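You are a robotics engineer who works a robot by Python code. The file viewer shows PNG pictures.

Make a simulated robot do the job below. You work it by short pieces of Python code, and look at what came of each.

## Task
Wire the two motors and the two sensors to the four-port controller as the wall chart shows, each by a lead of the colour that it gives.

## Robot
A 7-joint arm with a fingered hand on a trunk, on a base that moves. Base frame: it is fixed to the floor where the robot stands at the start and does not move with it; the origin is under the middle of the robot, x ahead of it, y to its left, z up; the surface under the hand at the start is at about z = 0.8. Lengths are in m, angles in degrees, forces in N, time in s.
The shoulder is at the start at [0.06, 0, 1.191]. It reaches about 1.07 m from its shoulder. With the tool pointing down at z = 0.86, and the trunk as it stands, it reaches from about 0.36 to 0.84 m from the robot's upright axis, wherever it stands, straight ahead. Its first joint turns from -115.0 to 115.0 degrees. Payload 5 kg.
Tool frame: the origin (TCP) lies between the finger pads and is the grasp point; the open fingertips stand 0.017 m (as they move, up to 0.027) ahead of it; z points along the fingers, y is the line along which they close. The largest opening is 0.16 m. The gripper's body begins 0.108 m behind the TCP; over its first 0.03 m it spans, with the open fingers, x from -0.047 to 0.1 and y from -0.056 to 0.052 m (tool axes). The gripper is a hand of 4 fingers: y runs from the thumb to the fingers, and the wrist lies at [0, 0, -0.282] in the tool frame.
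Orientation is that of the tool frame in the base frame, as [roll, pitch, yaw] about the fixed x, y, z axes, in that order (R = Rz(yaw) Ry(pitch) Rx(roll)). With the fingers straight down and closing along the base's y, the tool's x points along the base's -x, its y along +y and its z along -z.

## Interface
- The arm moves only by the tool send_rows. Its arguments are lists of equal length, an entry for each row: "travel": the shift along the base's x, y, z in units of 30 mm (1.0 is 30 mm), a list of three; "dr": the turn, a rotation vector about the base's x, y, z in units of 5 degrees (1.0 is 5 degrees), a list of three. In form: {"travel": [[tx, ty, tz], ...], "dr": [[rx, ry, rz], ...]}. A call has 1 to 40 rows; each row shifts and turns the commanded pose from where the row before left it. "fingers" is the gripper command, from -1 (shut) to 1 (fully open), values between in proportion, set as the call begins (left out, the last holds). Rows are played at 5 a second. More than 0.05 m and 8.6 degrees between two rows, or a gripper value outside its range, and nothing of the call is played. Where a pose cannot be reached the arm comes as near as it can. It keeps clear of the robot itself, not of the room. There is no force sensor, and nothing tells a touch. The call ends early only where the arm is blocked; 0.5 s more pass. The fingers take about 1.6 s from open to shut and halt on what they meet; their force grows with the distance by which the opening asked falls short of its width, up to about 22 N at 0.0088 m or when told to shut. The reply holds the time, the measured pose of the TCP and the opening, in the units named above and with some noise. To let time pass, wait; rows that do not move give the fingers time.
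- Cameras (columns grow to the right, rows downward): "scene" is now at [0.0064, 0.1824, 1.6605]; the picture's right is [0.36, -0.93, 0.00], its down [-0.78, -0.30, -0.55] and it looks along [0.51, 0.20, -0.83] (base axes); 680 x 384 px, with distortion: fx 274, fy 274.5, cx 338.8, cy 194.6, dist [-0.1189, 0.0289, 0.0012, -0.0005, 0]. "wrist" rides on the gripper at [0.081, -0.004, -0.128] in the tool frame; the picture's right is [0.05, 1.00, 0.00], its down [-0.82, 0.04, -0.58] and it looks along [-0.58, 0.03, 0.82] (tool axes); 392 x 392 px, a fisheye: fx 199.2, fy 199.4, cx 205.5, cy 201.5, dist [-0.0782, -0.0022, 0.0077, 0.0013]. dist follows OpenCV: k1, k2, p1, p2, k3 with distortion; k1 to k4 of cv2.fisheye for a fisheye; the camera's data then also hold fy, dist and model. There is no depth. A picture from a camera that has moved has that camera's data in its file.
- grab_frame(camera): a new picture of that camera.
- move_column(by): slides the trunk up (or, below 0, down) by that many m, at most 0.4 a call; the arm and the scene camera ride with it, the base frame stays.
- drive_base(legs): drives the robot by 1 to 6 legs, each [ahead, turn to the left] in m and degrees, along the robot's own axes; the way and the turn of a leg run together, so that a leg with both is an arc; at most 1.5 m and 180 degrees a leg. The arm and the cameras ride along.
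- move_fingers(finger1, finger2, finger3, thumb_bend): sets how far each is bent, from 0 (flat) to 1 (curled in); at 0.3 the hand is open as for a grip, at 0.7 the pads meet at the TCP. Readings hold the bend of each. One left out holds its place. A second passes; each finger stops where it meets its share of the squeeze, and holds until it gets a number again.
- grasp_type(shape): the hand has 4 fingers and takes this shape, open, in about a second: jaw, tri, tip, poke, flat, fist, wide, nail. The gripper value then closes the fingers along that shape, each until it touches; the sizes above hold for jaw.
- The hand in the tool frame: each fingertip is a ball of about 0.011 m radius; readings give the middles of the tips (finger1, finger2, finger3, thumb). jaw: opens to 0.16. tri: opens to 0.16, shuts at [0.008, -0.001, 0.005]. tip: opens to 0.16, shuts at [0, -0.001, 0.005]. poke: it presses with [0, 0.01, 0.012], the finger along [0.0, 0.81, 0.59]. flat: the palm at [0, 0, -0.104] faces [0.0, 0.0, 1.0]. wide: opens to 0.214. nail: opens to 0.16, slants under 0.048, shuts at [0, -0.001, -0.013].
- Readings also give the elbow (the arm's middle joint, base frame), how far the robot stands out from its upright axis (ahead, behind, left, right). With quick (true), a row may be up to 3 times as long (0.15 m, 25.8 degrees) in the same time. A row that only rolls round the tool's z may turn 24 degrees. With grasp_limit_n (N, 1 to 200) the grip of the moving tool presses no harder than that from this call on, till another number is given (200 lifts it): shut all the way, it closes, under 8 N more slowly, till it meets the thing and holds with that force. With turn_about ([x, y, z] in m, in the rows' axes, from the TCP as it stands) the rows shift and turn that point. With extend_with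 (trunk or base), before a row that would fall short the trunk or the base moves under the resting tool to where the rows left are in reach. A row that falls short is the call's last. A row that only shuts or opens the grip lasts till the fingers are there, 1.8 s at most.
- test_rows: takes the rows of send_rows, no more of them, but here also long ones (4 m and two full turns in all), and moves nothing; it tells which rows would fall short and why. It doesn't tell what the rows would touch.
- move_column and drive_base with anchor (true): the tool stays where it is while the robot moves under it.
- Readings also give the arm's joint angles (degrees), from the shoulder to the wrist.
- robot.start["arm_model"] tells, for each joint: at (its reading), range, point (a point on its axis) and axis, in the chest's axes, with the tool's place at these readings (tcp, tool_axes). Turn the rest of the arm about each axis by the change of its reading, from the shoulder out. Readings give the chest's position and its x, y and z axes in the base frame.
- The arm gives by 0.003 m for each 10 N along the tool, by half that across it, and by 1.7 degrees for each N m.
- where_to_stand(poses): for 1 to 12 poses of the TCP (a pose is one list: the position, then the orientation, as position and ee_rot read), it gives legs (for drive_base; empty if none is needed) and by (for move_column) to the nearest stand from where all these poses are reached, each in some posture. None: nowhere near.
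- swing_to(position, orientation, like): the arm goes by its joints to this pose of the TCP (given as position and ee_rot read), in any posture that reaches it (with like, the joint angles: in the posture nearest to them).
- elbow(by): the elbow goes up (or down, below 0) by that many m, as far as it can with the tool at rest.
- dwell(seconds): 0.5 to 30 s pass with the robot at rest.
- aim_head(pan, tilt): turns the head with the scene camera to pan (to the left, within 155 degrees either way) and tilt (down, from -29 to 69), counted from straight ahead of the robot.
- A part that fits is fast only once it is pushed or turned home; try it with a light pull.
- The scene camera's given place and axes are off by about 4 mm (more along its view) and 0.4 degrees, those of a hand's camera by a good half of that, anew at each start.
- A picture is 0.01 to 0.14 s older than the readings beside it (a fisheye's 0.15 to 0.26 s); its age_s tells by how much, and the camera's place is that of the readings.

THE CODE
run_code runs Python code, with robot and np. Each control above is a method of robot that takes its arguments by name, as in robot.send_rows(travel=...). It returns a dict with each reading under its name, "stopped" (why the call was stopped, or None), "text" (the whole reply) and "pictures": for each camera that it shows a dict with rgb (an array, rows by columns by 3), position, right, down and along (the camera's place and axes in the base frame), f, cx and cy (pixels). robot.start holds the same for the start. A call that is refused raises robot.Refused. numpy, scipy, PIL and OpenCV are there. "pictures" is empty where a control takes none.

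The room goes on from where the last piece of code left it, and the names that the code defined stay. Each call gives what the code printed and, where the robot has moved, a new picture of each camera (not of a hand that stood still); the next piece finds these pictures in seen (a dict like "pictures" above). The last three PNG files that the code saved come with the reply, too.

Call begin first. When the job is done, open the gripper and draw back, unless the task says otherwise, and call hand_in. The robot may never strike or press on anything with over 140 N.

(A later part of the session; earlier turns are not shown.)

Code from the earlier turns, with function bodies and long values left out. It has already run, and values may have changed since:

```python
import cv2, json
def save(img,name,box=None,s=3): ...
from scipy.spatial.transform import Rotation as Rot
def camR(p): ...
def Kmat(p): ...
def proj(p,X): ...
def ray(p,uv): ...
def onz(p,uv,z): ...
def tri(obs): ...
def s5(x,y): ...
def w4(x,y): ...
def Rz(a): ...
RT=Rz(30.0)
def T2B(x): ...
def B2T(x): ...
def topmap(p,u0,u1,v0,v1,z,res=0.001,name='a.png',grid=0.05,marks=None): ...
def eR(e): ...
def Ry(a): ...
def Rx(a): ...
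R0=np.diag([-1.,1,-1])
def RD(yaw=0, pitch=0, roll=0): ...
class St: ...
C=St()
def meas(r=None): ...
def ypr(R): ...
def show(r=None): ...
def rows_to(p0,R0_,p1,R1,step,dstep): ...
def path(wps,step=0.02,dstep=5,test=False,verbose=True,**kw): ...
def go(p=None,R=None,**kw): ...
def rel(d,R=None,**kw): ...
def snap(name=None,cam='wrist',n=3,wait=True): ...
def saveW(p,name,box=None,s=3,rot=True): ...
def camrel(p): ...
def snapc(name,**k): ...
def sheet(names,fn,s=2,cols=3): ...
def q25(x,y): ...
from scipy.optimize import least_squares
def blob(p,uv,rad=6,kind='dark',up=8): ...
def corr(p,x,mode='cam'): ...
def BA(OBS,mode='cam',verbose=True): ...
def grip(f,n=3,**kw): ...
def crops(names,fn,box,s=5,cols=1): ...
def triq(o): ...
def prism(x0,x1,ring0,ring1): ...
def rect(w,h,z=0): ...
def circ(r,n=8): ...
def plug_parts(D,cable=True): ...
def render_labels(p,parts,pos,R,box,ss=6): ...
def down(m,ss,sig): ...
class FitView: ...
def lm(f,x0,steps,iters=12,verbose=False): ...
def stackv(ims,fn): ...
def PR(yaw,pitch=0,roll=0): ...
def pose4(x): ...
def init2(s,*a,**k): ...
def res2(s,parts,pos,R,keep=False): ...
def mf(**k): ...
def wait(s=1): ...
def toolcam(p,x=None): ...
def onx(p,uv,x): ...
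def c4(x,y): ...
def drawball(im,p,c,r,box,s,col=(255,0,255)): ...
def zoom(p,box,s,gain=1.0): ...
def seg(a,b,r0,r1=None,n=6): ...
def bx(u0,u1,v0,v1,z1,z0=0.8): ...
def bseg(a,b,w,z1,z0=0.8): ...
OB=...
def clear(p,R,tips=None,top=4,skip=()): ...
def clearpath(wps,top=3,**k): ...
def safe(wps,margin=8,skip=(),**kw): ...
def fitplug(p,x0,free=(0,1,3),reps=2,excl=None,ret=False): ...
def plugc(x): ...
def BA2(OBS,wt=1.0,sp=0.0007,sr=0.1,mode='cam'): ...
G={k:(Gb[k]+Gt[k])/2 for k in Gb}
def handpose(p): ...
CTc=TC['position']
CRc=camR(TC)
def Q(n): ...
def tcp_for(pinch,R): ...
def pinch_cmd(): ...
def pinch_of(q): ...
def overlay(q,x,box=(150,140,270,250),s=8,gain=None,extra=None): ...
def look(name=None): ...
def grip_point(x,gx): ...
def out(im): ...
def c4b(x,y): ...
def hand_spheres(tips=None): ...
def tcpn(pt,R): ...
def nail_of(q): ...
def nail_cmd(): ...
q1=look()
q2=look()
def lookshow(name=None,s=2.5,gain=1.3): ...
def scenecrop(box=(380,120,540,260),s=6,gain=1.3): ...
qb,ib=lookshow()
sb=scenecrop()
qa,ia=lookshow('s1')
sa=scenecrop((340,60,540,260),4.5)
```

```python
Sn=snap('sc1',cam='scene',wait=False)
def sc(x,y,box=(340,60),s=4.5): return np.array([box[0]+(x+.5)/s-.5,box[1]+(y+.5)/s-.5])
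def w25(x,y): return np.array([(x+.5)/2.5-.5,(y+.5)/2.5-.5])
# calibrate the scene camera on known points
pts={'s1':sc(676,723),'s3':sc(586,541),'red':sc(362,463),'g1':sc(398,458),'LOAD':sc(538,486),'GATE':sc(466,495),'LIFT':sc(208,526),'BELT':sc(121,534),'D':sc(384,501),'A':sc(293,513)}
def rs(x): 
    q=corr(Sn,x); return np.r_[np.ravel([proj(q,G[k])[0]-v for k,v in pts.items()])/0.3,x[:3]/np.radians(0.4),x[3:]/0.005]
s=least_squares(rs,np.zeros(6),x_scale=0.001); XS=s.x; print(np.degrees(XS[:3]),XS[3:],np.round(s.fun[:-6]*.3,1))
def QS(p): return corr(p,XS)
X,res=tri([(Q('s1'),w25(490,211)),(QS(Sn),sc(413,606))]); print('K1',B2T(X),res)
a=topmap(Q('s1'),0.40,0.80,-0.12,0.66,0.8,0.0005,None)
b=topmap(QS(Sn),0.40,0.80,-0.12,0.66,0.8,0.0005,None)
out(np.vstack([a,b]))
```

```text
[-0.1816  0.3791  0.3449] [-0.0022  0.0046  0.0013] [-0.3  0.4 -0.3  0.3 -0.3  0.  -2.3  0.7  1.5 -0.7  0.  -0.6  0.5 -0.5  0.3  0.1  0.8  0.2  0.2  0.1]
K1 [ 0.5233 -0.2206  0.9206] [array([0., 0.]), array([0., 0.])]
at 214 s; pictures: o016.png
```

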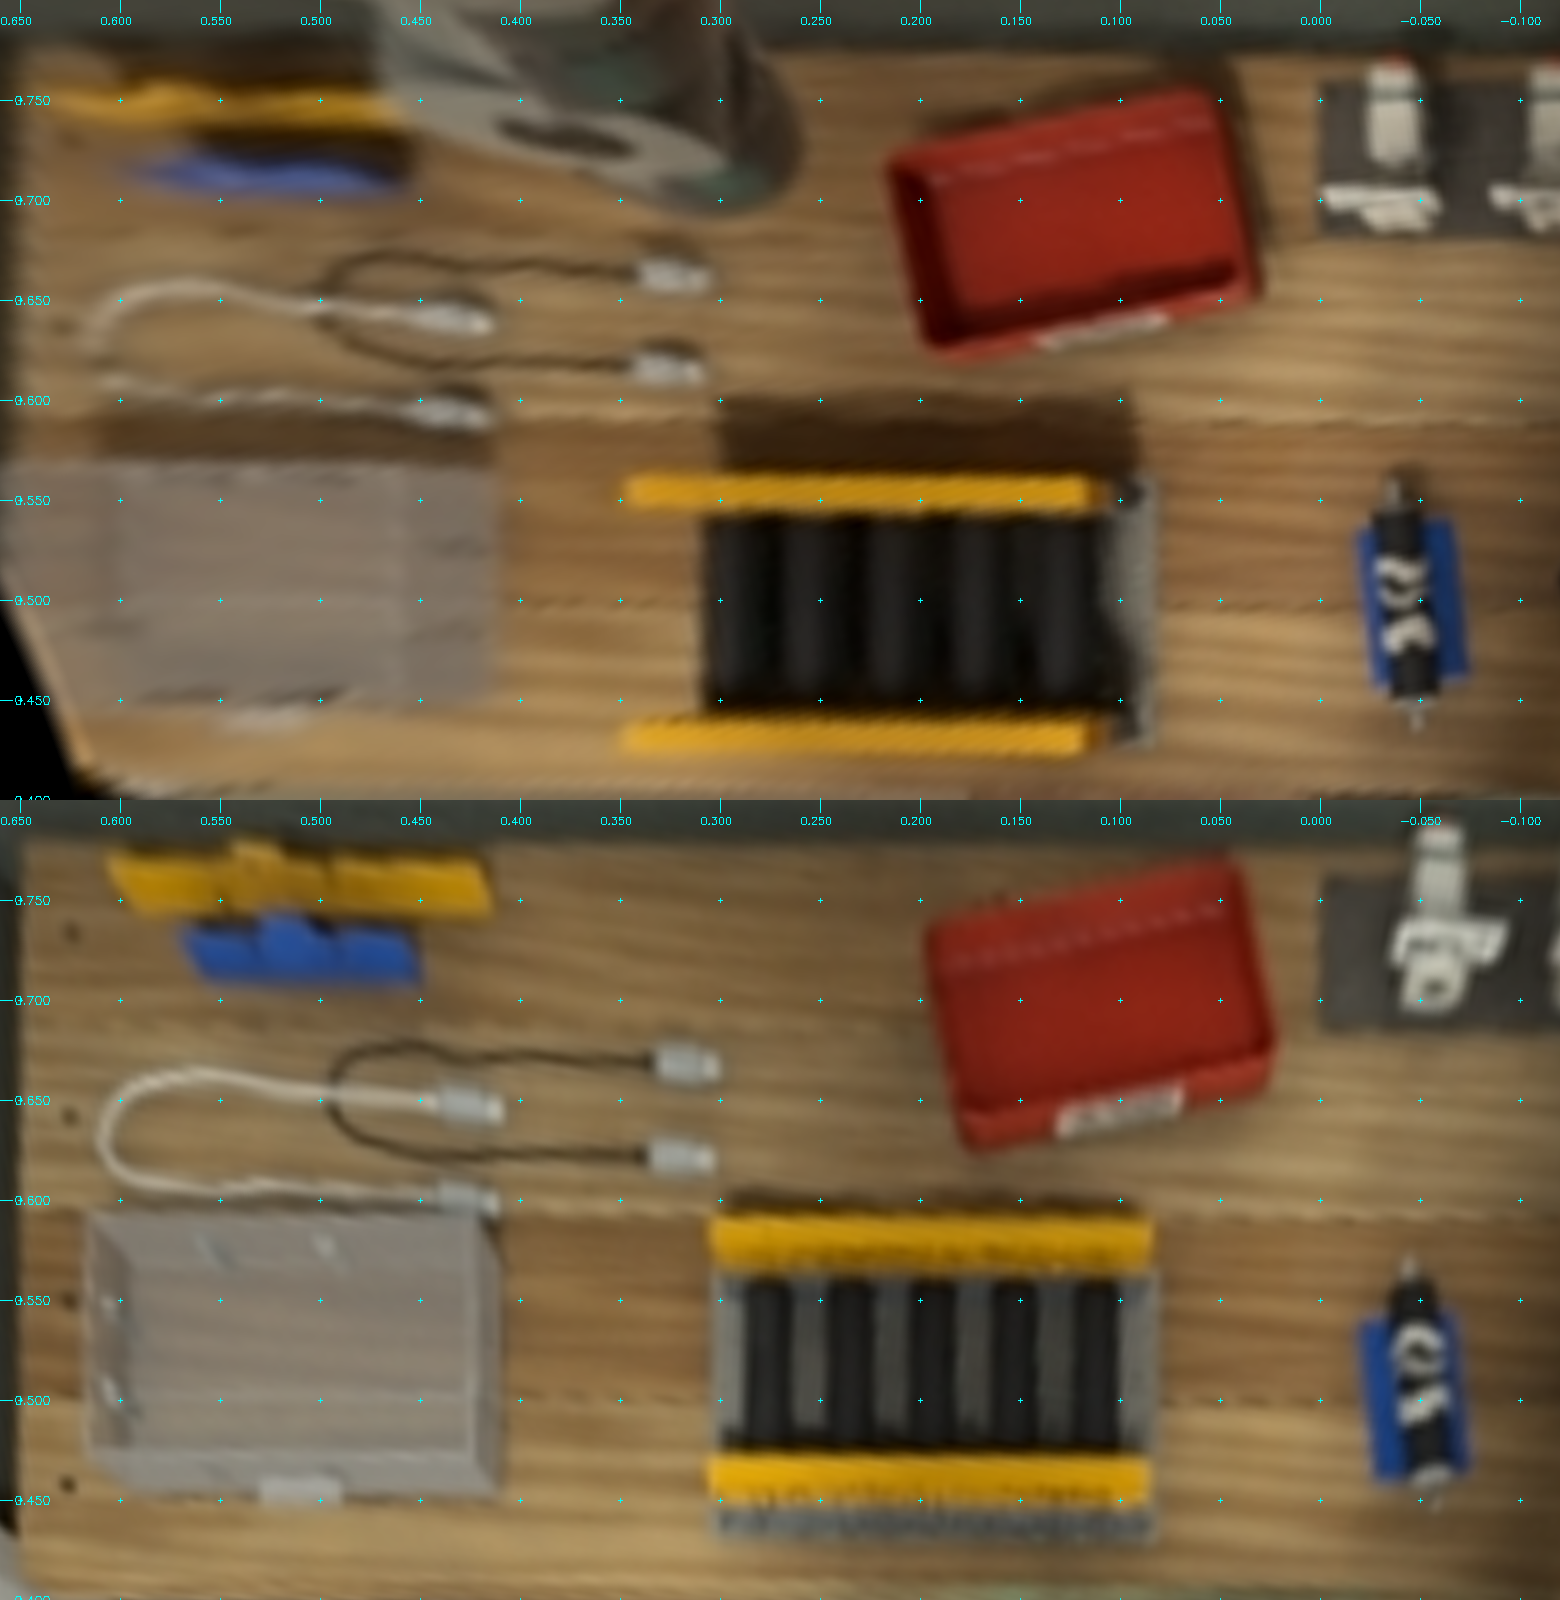

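```python
OB.update({'wall':bx(0.772,1,-2,2,2.5,0),'wallL':bx(-1,1,0.655,1,2.5,0),'table':bx(0.40,0.772,-0.485,0.65,0.8,0.77),
 'roller':bseg((0.555,-0.038),(0.44,-0.05),0.026,0.836),'rollerb':bseg((0.54,-0.042),(0.46,-0.05),0.052,0.812),
 'tray':bseg((0.702,0.035),(0.667,0.189),0.104,0.830),'conv':bx(0.425,0.562,0.08,0.30,0.857),'clear':bx(0.445,0.575,0.408,0.605,0.84),
 'gauges':bx(0.702,0.712,0.446,0.56,0.848),'gauges2':bx(0.737,0.748,0.41,0.595,0.848),'plate':bx(0.678,0.76,-0.478,0.0,0.804)})
def fingermask(q,grow=0.0008):
    tc=toolcam(q); t=np.array(q['read']['fingertips']); m=np.zeros((392*4,392*4),np.uint8)
    H=hand_spheres(t)
    for nm,ss in (('a',H['f2tip'][:1]+H['f2'][:3]),('b',H['thtip'][:1]+H['th'][:3])):
        P_=[]
        for c,r in ss+[(H['f2tip' if nm=='a' else 'thtip'][1][0]+[dx,0,0.0015],0.001) for dx in(-0.005,0.005)]:
            d=np.array(c)-tc['position']; L=np.linalg.norm(d); d/=L; a=np.cross(d,[0,1,0.1]); a/=np.linalg.norm(a); b=np.cross(d,a)
            tt=np.linspace(0,2*np.pi,40); al=np.arcsin((r+grow)/L)
            P_.append(proj(tc,tc['position']+d*np.cos(al)+np.sin(al)*(np.outer(np.cos(tt),a)+np.outer(np.sin(tt),b))))
        h=cv2.convexHull(np.round((np.vstack(P_)+[0.5+0.5,0.5])*4).astype(np.int32)); cv2.fillConvexPoly(m,h,1)
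    return cv2.resize(m.astype(np.float32),(392,392),interpolation=cv2.INTER_AREA)>0.1
def canon(q):
    # camera for a hand standing at the table-frame origin with orientation RD(0,0)
    c=dict(q); R=RT@RD(0,0); c['position']=R@CTc; c['right'],c['down'],c['along']=(R@CRc).T; return c
def inhand(q,h0,free=(0,1,3),reps=1):
    m=fingermask(q); h,rms,fv=fitplug(canon(q),h0,free,reps=reps,excl=m); return h,rms,fv
def plug_world(q,h):
    t,R=q['hand'] if isinstance(q,dict) else q; M=R@R0.T
    Rp=M@PR(*h[3:6]); y,p_,r_=Rot.from_matrix(Rp).as_euler('ZYX',degrees=True)
    return np.r_[t+M@h[:3],y,-p_,r_]
h0=np.array([0.0105,-0.002,-0.0004,0,0,0]); ims=[]
for k in (q1,q2,Q('s1')):
    h,rms,fv=inhand(k,h0,reps=2); print(np.round(h*[1e3,1e3,1e3,1,1,1],1),rms)
    h6,rms,fv=inhand(k,h,free=(0,1,2,3,4,5)); print('   6dof',np.round(h6*[1e3,1e3,1e3,1,1,1],1),rms)
    ims.append(fv.vis(9))
out(np.vstack([np.pad(i,((0,4),(0,max(j.shape[1] for j in ims)-i.shape[1]),(0,0))) for i in ims]))
```

```text
[ 8.2 -2.8 -0.4 -1.2  0.   0. ] 7.220262208765498
   6dof [10.7 -2.8 -4.3 -1.   2.8  0. ] 6.676838888455618
[ 8.1 -2.8 -0.4 -1.1  0.   0. ] 8.961903565569296
   6dof [13.4 -2.7 -8.2 -0.6  4.6  1.8] 7.756516588155685
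[ 8.3 -1.9 -0.4  0.2  0.   0. ] 8.539530290392921
   6dof [ 8.4 -2.  -1.1 -0.1 -1.3 -3.4] 8.475342240089788
at 214 s; pictures: o017.png
```

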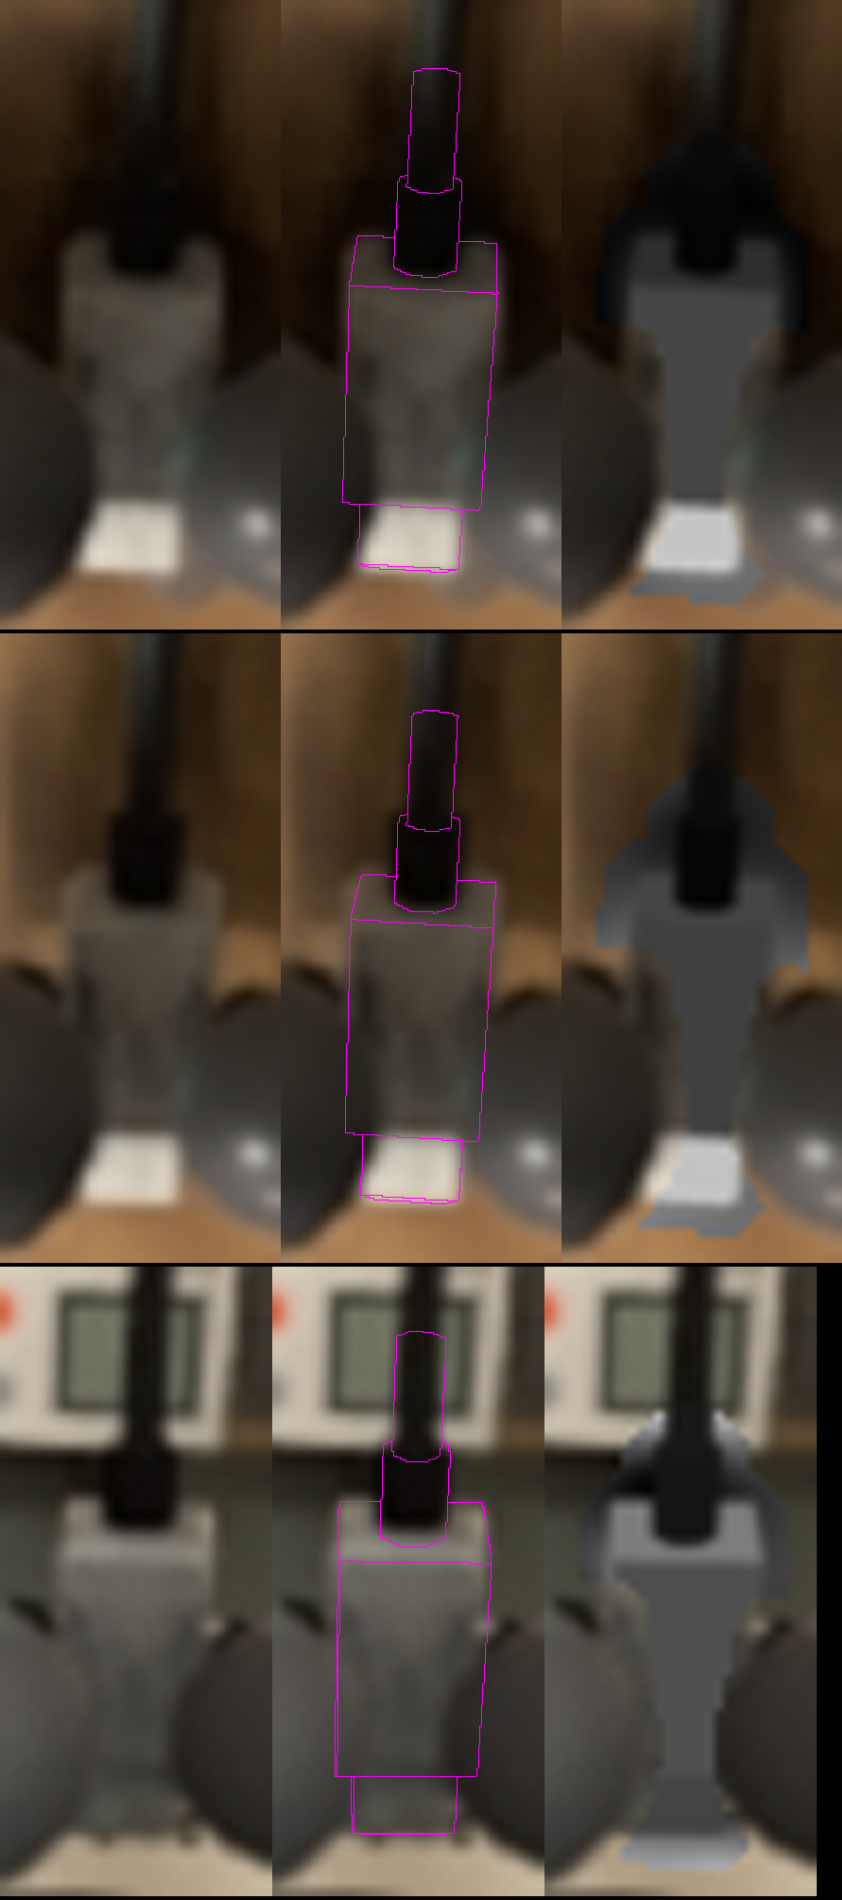

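```python
HH=np.array([0.0082,-0.0022,-0.0004,-0.5,0,0])
safe([([0.59,-0.40,1.22],RD(0,0))],step=0.008); wait(1.5)
safe([([0.59,-0.40,1.165],None)],step=0.006)
qa=look(); sa=snap(cam='scene',wait=False)
safe([([0.60,-0.392,1.135],None)],step=0.004)
qb=look(); sb=snap(cam='scene',wait=False)
out(np.hstack([zoom(k,(140,40,280,190),6,1.2) for k in (qa,qb)])); out(np.hstack([zoom(k,(400,90,540,260),5.5,1.3) for k in (sa,sb)]))
```

```text
clear [(117.5, 'wrist', 'wall'), (122.5, 'body', 'wall')]
t 219.6 uvz [ 0.588  -0.3994  1.2159] ypr [ 0.1 -0.2 -0.1] cmd [ 0.59 -0.4   1.22] w 0.1167 J [3.3, 35.5, -2.2, 58.1, -31.7, 104.6, -158.3] stop None
w 0.1167 bend [0.14, 0.74, 0.14, 0.59] tips [[0.0296, 0.1109, -0.0044], [0.0001, 0.0115, -0.0125], [-0.0302, 0.1096, -0.0034], [0.0003, -0.0167, -0.0132]]
clear [(127.0, 'wrist', 'wall'), (132.0, 'body', 'wall')]
t 224.3 uvz [ 0.5865 -0.3982  1.1607] ypr [ 0.1 -0.2 -0.1] cmd [ 0.59  -0.4    1.165] w 0.1167 J [3.9, 35.5, -1.2, 66.0, -27.5, 94.0, -153.4] stop None
clear [(117.0, 'wrist', 'wall'), (122.0, 'body', 'wall')]
t 227.1 uvz [ 0.5979 -0.3898  1.1339] ypr [ 0.1 -0.2 -0.1] cmd [ 0.6   -0.392  1.135] w 0.1168 J [1.8, 36.9, -2.8, 67.8, -24.8, 89.9, -151.2] stop None
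at 228 s; pictures: scene, wrist, o018.png, o019.png
```

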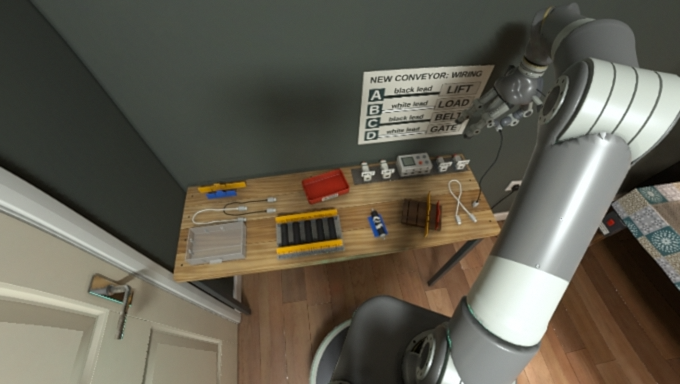

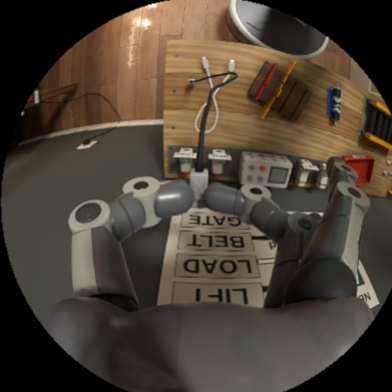

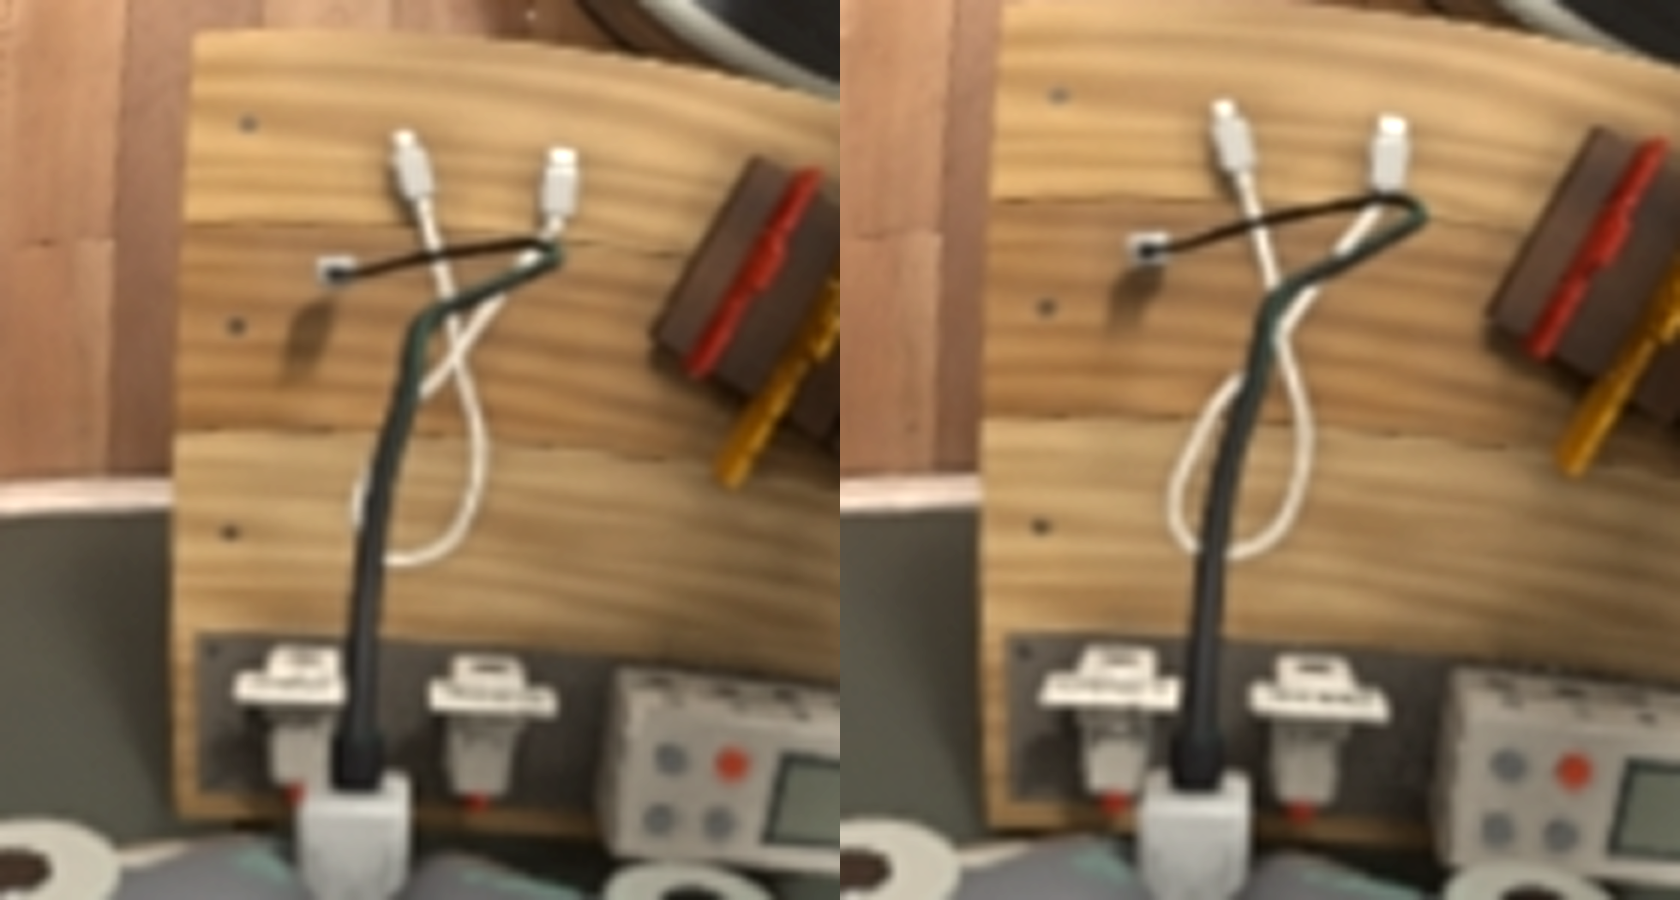

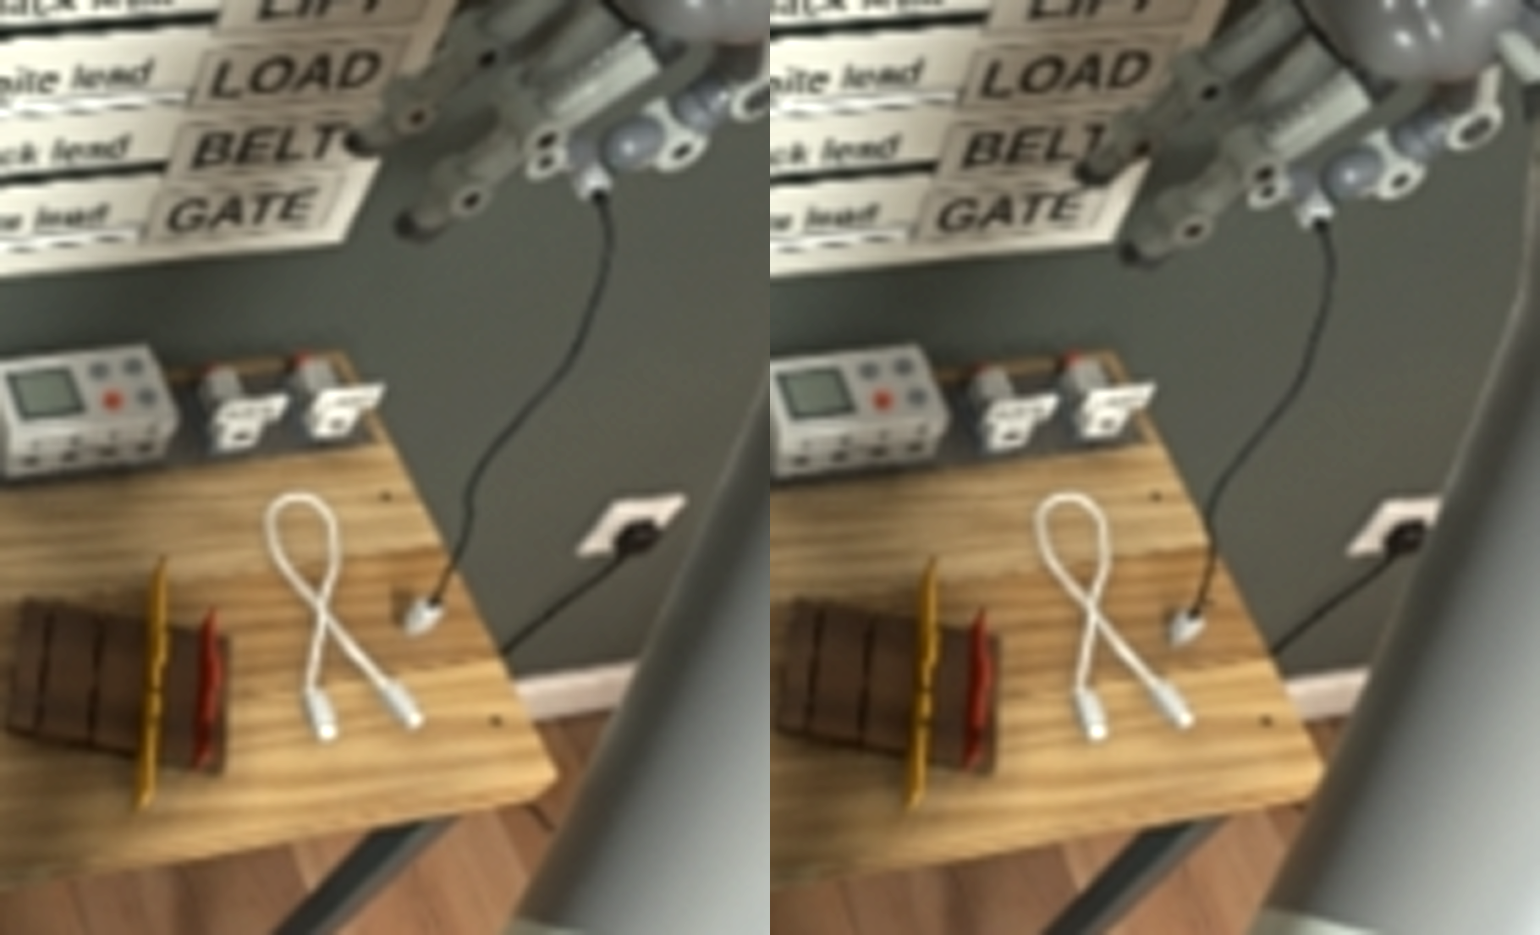

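```python
safe([([0.65,-0.385,1.085],None),([0.68,-0.36,1.02],None)],step=0.005)
qa=look(); sa=snap(cam='scene',wait=False)
safe([([0.68,-0.30,0.96],None)],step=0.005)
qb=look(); sb=snap(cam='scene',wait=False)
out(np.hstack([zoom(k,(100,0,300,210),4.5,1.2) for k in (qa,qb)])); out(np.hstack([zoom(k,(400,90,540,260),5.5,1.3) for k in (sa,sb)]))
```

```text
clear [(37.0, 'wrist', 'wall'), (42.0, 'body', 'wall')]
t 234.3 uvz [ 0.6781 -0.3594  1.0176] ypr [ 0.1 -0.2 -0.1] cmd [ 0.68 -0.36  1.02] w 0.1168 J [-2.7, 51.1, -0.9, 59.7, -22.8, 82.0, -141.7] stop None
clear [(37.0, 'wrist', 'wall'), (42.0, 'body', 'wall')]
t 238.7 uvz [ 0.6776 -0.2991  0.9559] ypr [ 0.1 -0.2 -0.1] cmd [ 0.68 -0.3   0.96] w 0.1168 J [-6.5, 50.3, 0.4, 70.7, -19.6, 69.4, -132.2] stop None
at 239 s; pictures: scene, wrist, o020.png, o021.png
```

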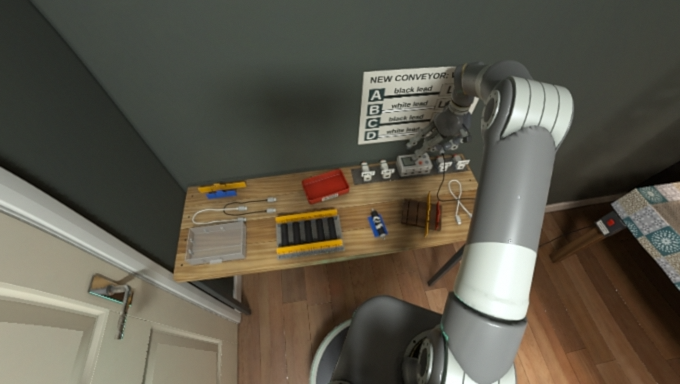

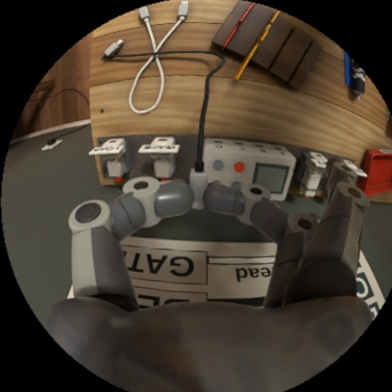

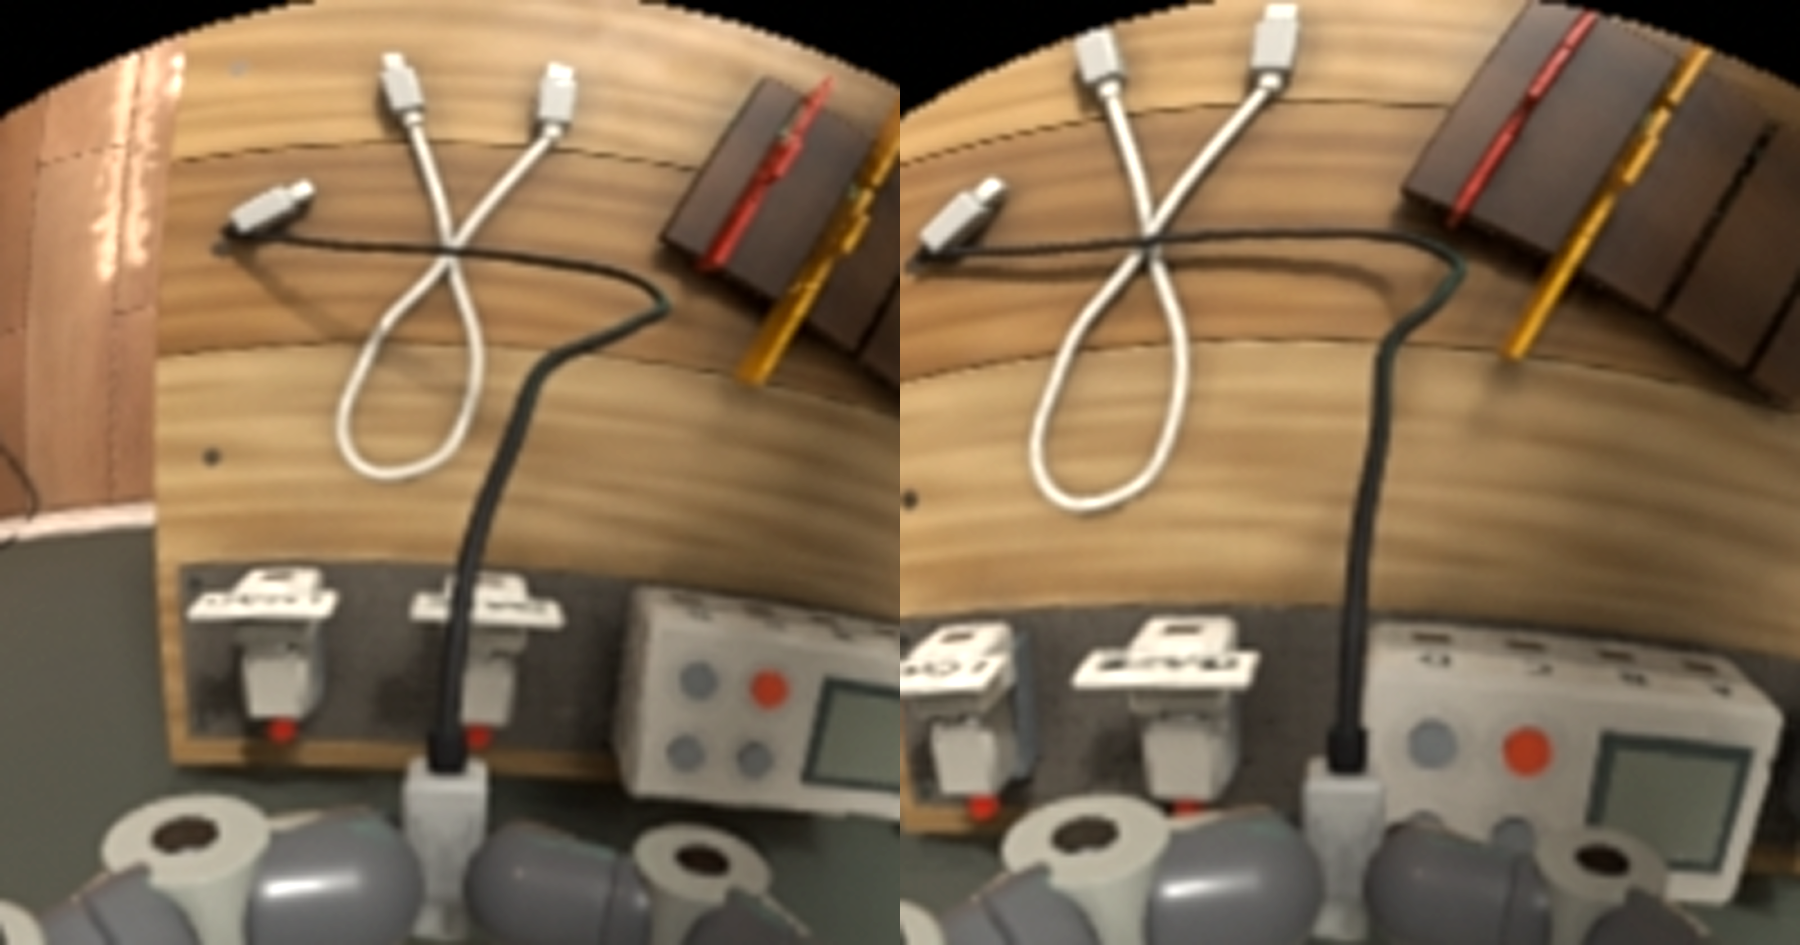

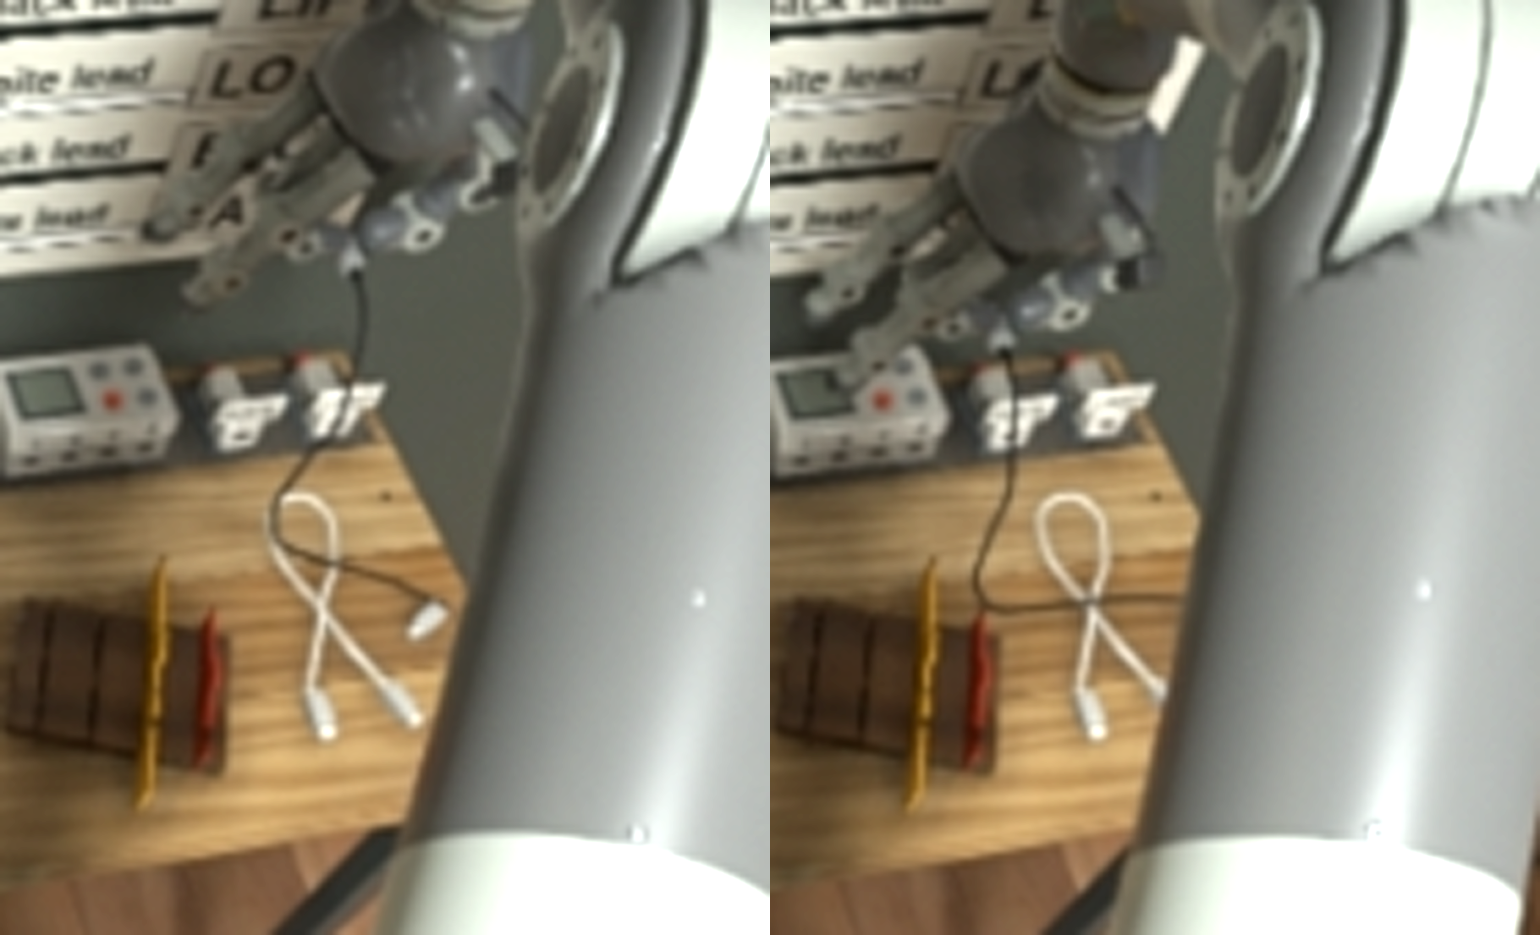

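```python
safe([([0.63,-0.32,0.94],None)],step=0.006)
q=look()
out(np.hstack([zoom(q,(80,0,300,210),4.2,1.2),topmap(q,0.42,0.68,-0.50,-0.28,0.808,0.00026,None,grid=0.02)[:882]]))
```

```text
clear [(47.0, 'wrist', 'wall'), (52.0, 'body', 'wall')]
t 241.5 uvz [ 0.6274 -0.3183  0.9376] ypr [ 0.1 -0.1 -0.1] cmd [ 0.63 -0.32  0.94] w 0.1168 J [-2.7, 46.7, 1.0, 80.9, -17.5, 61.4, -132.7] stop None
at 242 s; pictures: scene, wrist, o022.png
```

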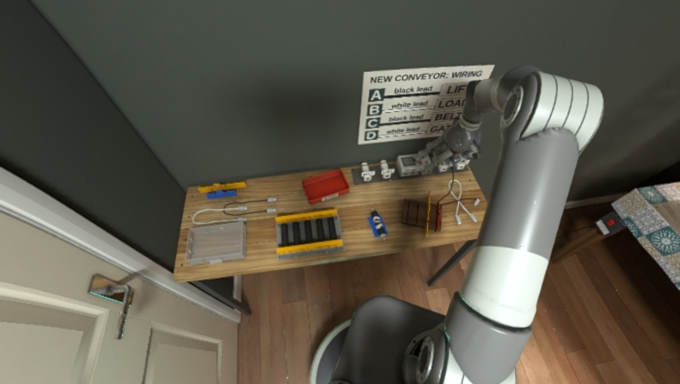

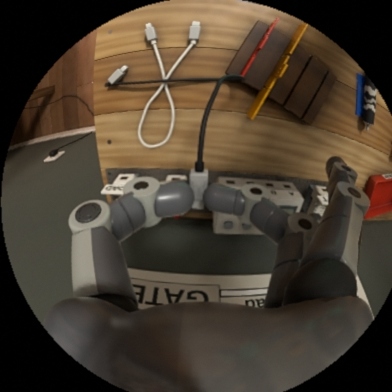

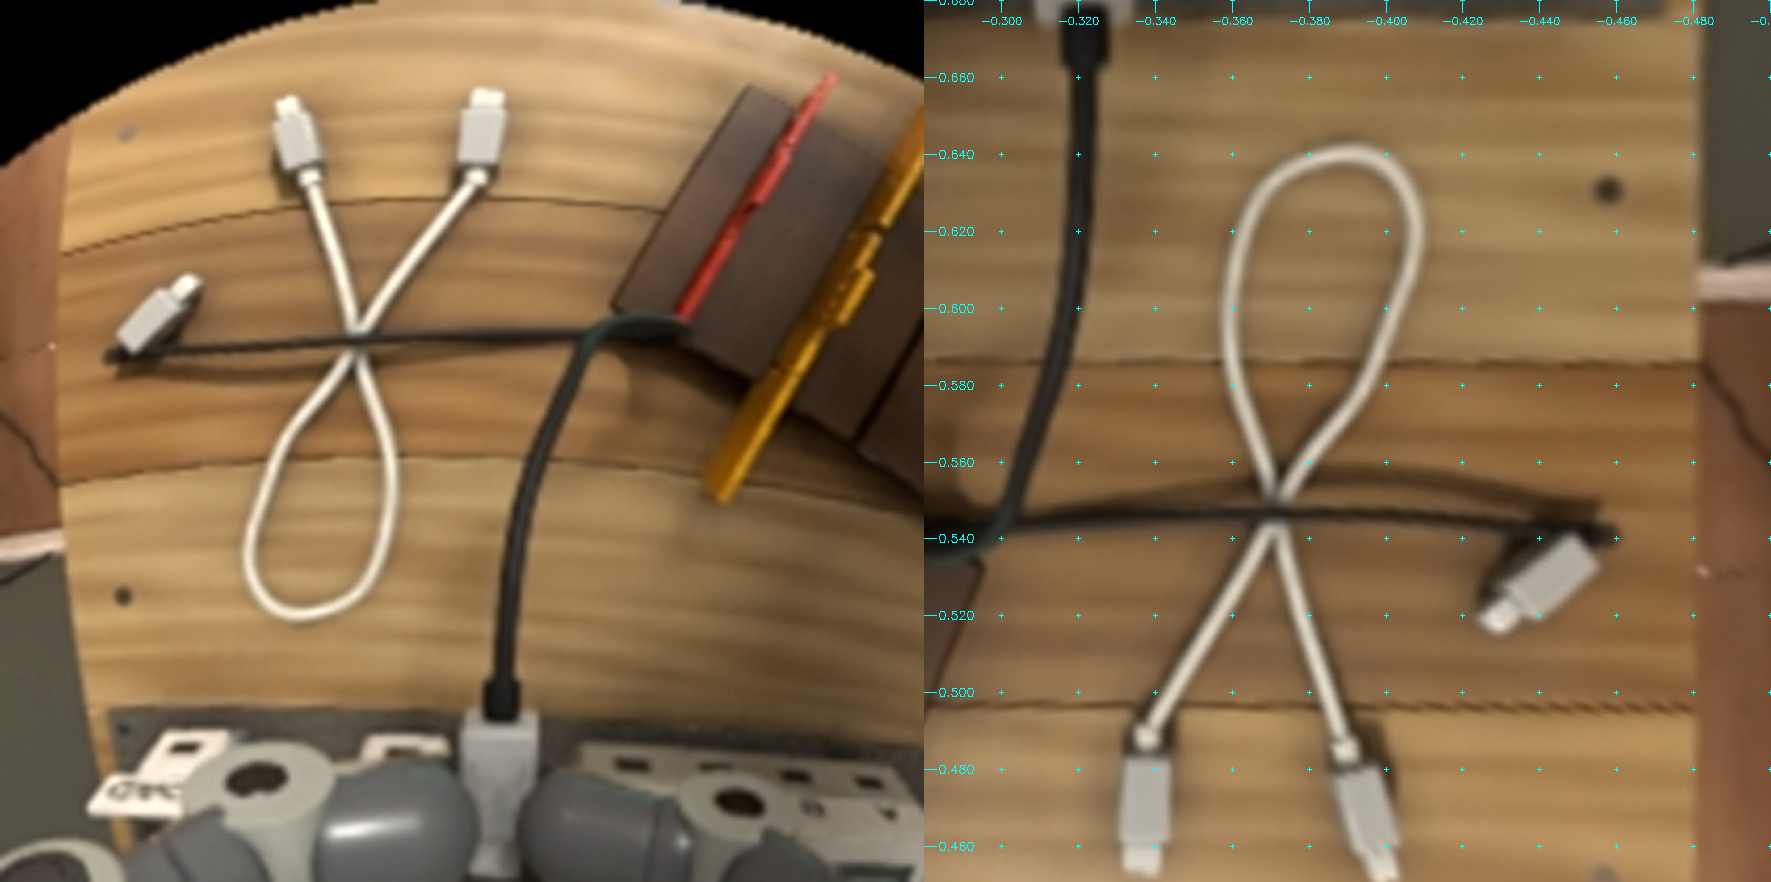

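```python
safe([([0.60,-0.37,1.05],None),([0.59,-0.40,1.175],None)],step=0.008); wait(2)
qa=look(); sa=snap(cam='scene',wait=False)
out(np.hstack([zoom(qa,(170,55,240,125),12,1.2),zoom(sa,(440,160,510,230),12,1.2)]))
```

```text
clear [(74.0, 'f3', 'ctrl'), (89.5, 'wrist', 'wall')]
t 249.1 uvz [ 0.5877 -0.3971  1.1724] ypr [ 0.1 -0.2 -0.1] cmd [ 0.59  -0.4    1.175] w 0.1168 J [3.7, 35.1, -1.2, 64.9, -28.4, 95.9, -154.0] stop None
w 0.1168 bend [0.14, 0.74, 0.14, 0.59] tips [[0.0296, 0.1109, -0.0044], [0.0001, 0.0115, -0.0125], [-0.0302, 0.1096, -0.0034], [0.0003, -0.0167, -0.0132]]
at 252 s; pictures: scene, wrist, o023.png
```

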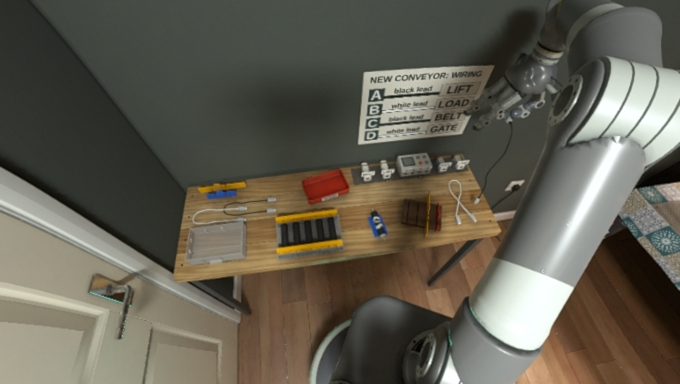

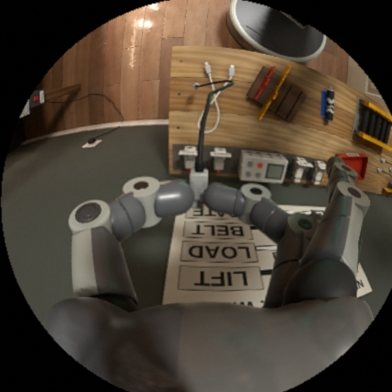

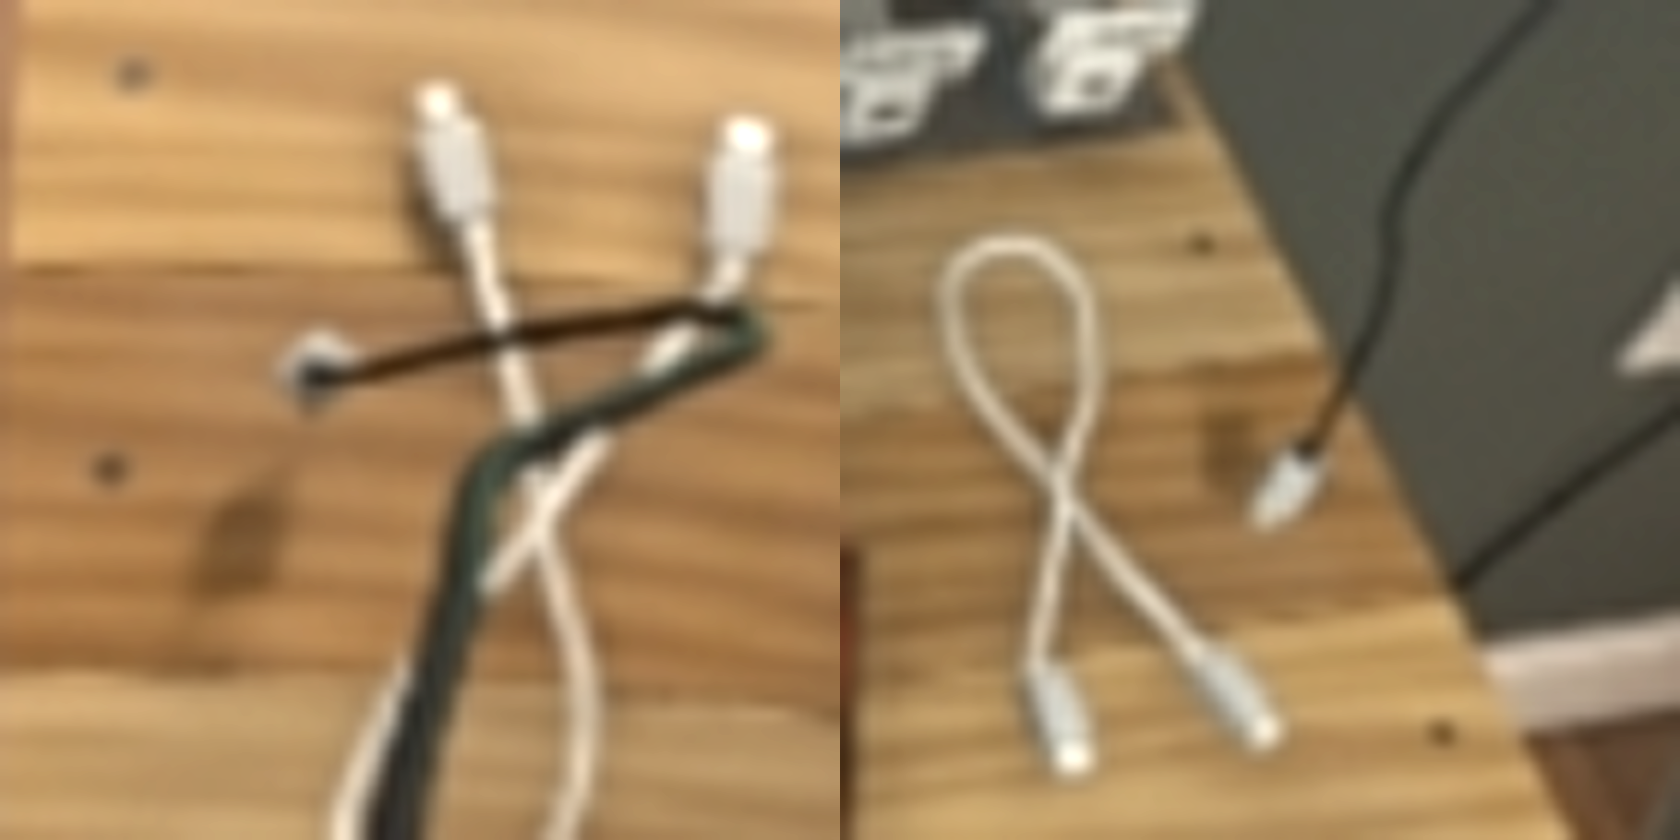

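```python
safe([([0.57,-0.42,1.172],None)],step=0.004); wait(1)
safe([([0.57,-0.42,1.155],None),([0.61,-0.375,1.115],None),([0.66,-0.33,1.06],None)],step=0.005)
qa=look(); sa=snap(cam='scene',wait=False)
out(np.hstack([zoom(qa,(130,20,270,160),6,1.2),zoom(sa,(400,110,540,250),6,1.2)]))
```

```text
clear [(137.0, 'wrist', 'wall'), (142.0, 'body', 'wall')]
t 253.6 uvz [ 0.5676 -0.4166  1.1706] ypr [ 0.1 -0.2 -0.1] cmd [ 0.57  -0.42   1.172] w 0.1168 J [6.0, 34.5, -1.3, 66.4, -27.8, 94.8, -155.9] stop None
w 0.1168 bend [0.14, 0.74, 0.14, 0.59] tips [[0.0296, 0.1109, -0.0044], [0.0001, 0.0115, -0.0125], [-0.0302, 0.1096, -0.0034], [0.0003, -0.0167, -0.0132]]
clear [(57.0, 'wrist', 'wall'), (62.0, 'body', 'wall')]
t 263.3 uvz [ 0.6581 -0.3267  1.0567] ypr [ 0.1 -0.2 -0.1] cmd [ 0.66 -0.33  1.06] w 0.1168 J [-4.2, 43.5, -0.4, 67.9, -23.0, 81.2, -139.6] stop None
at 264 s; pictures: scene, wrist, o024.png
```

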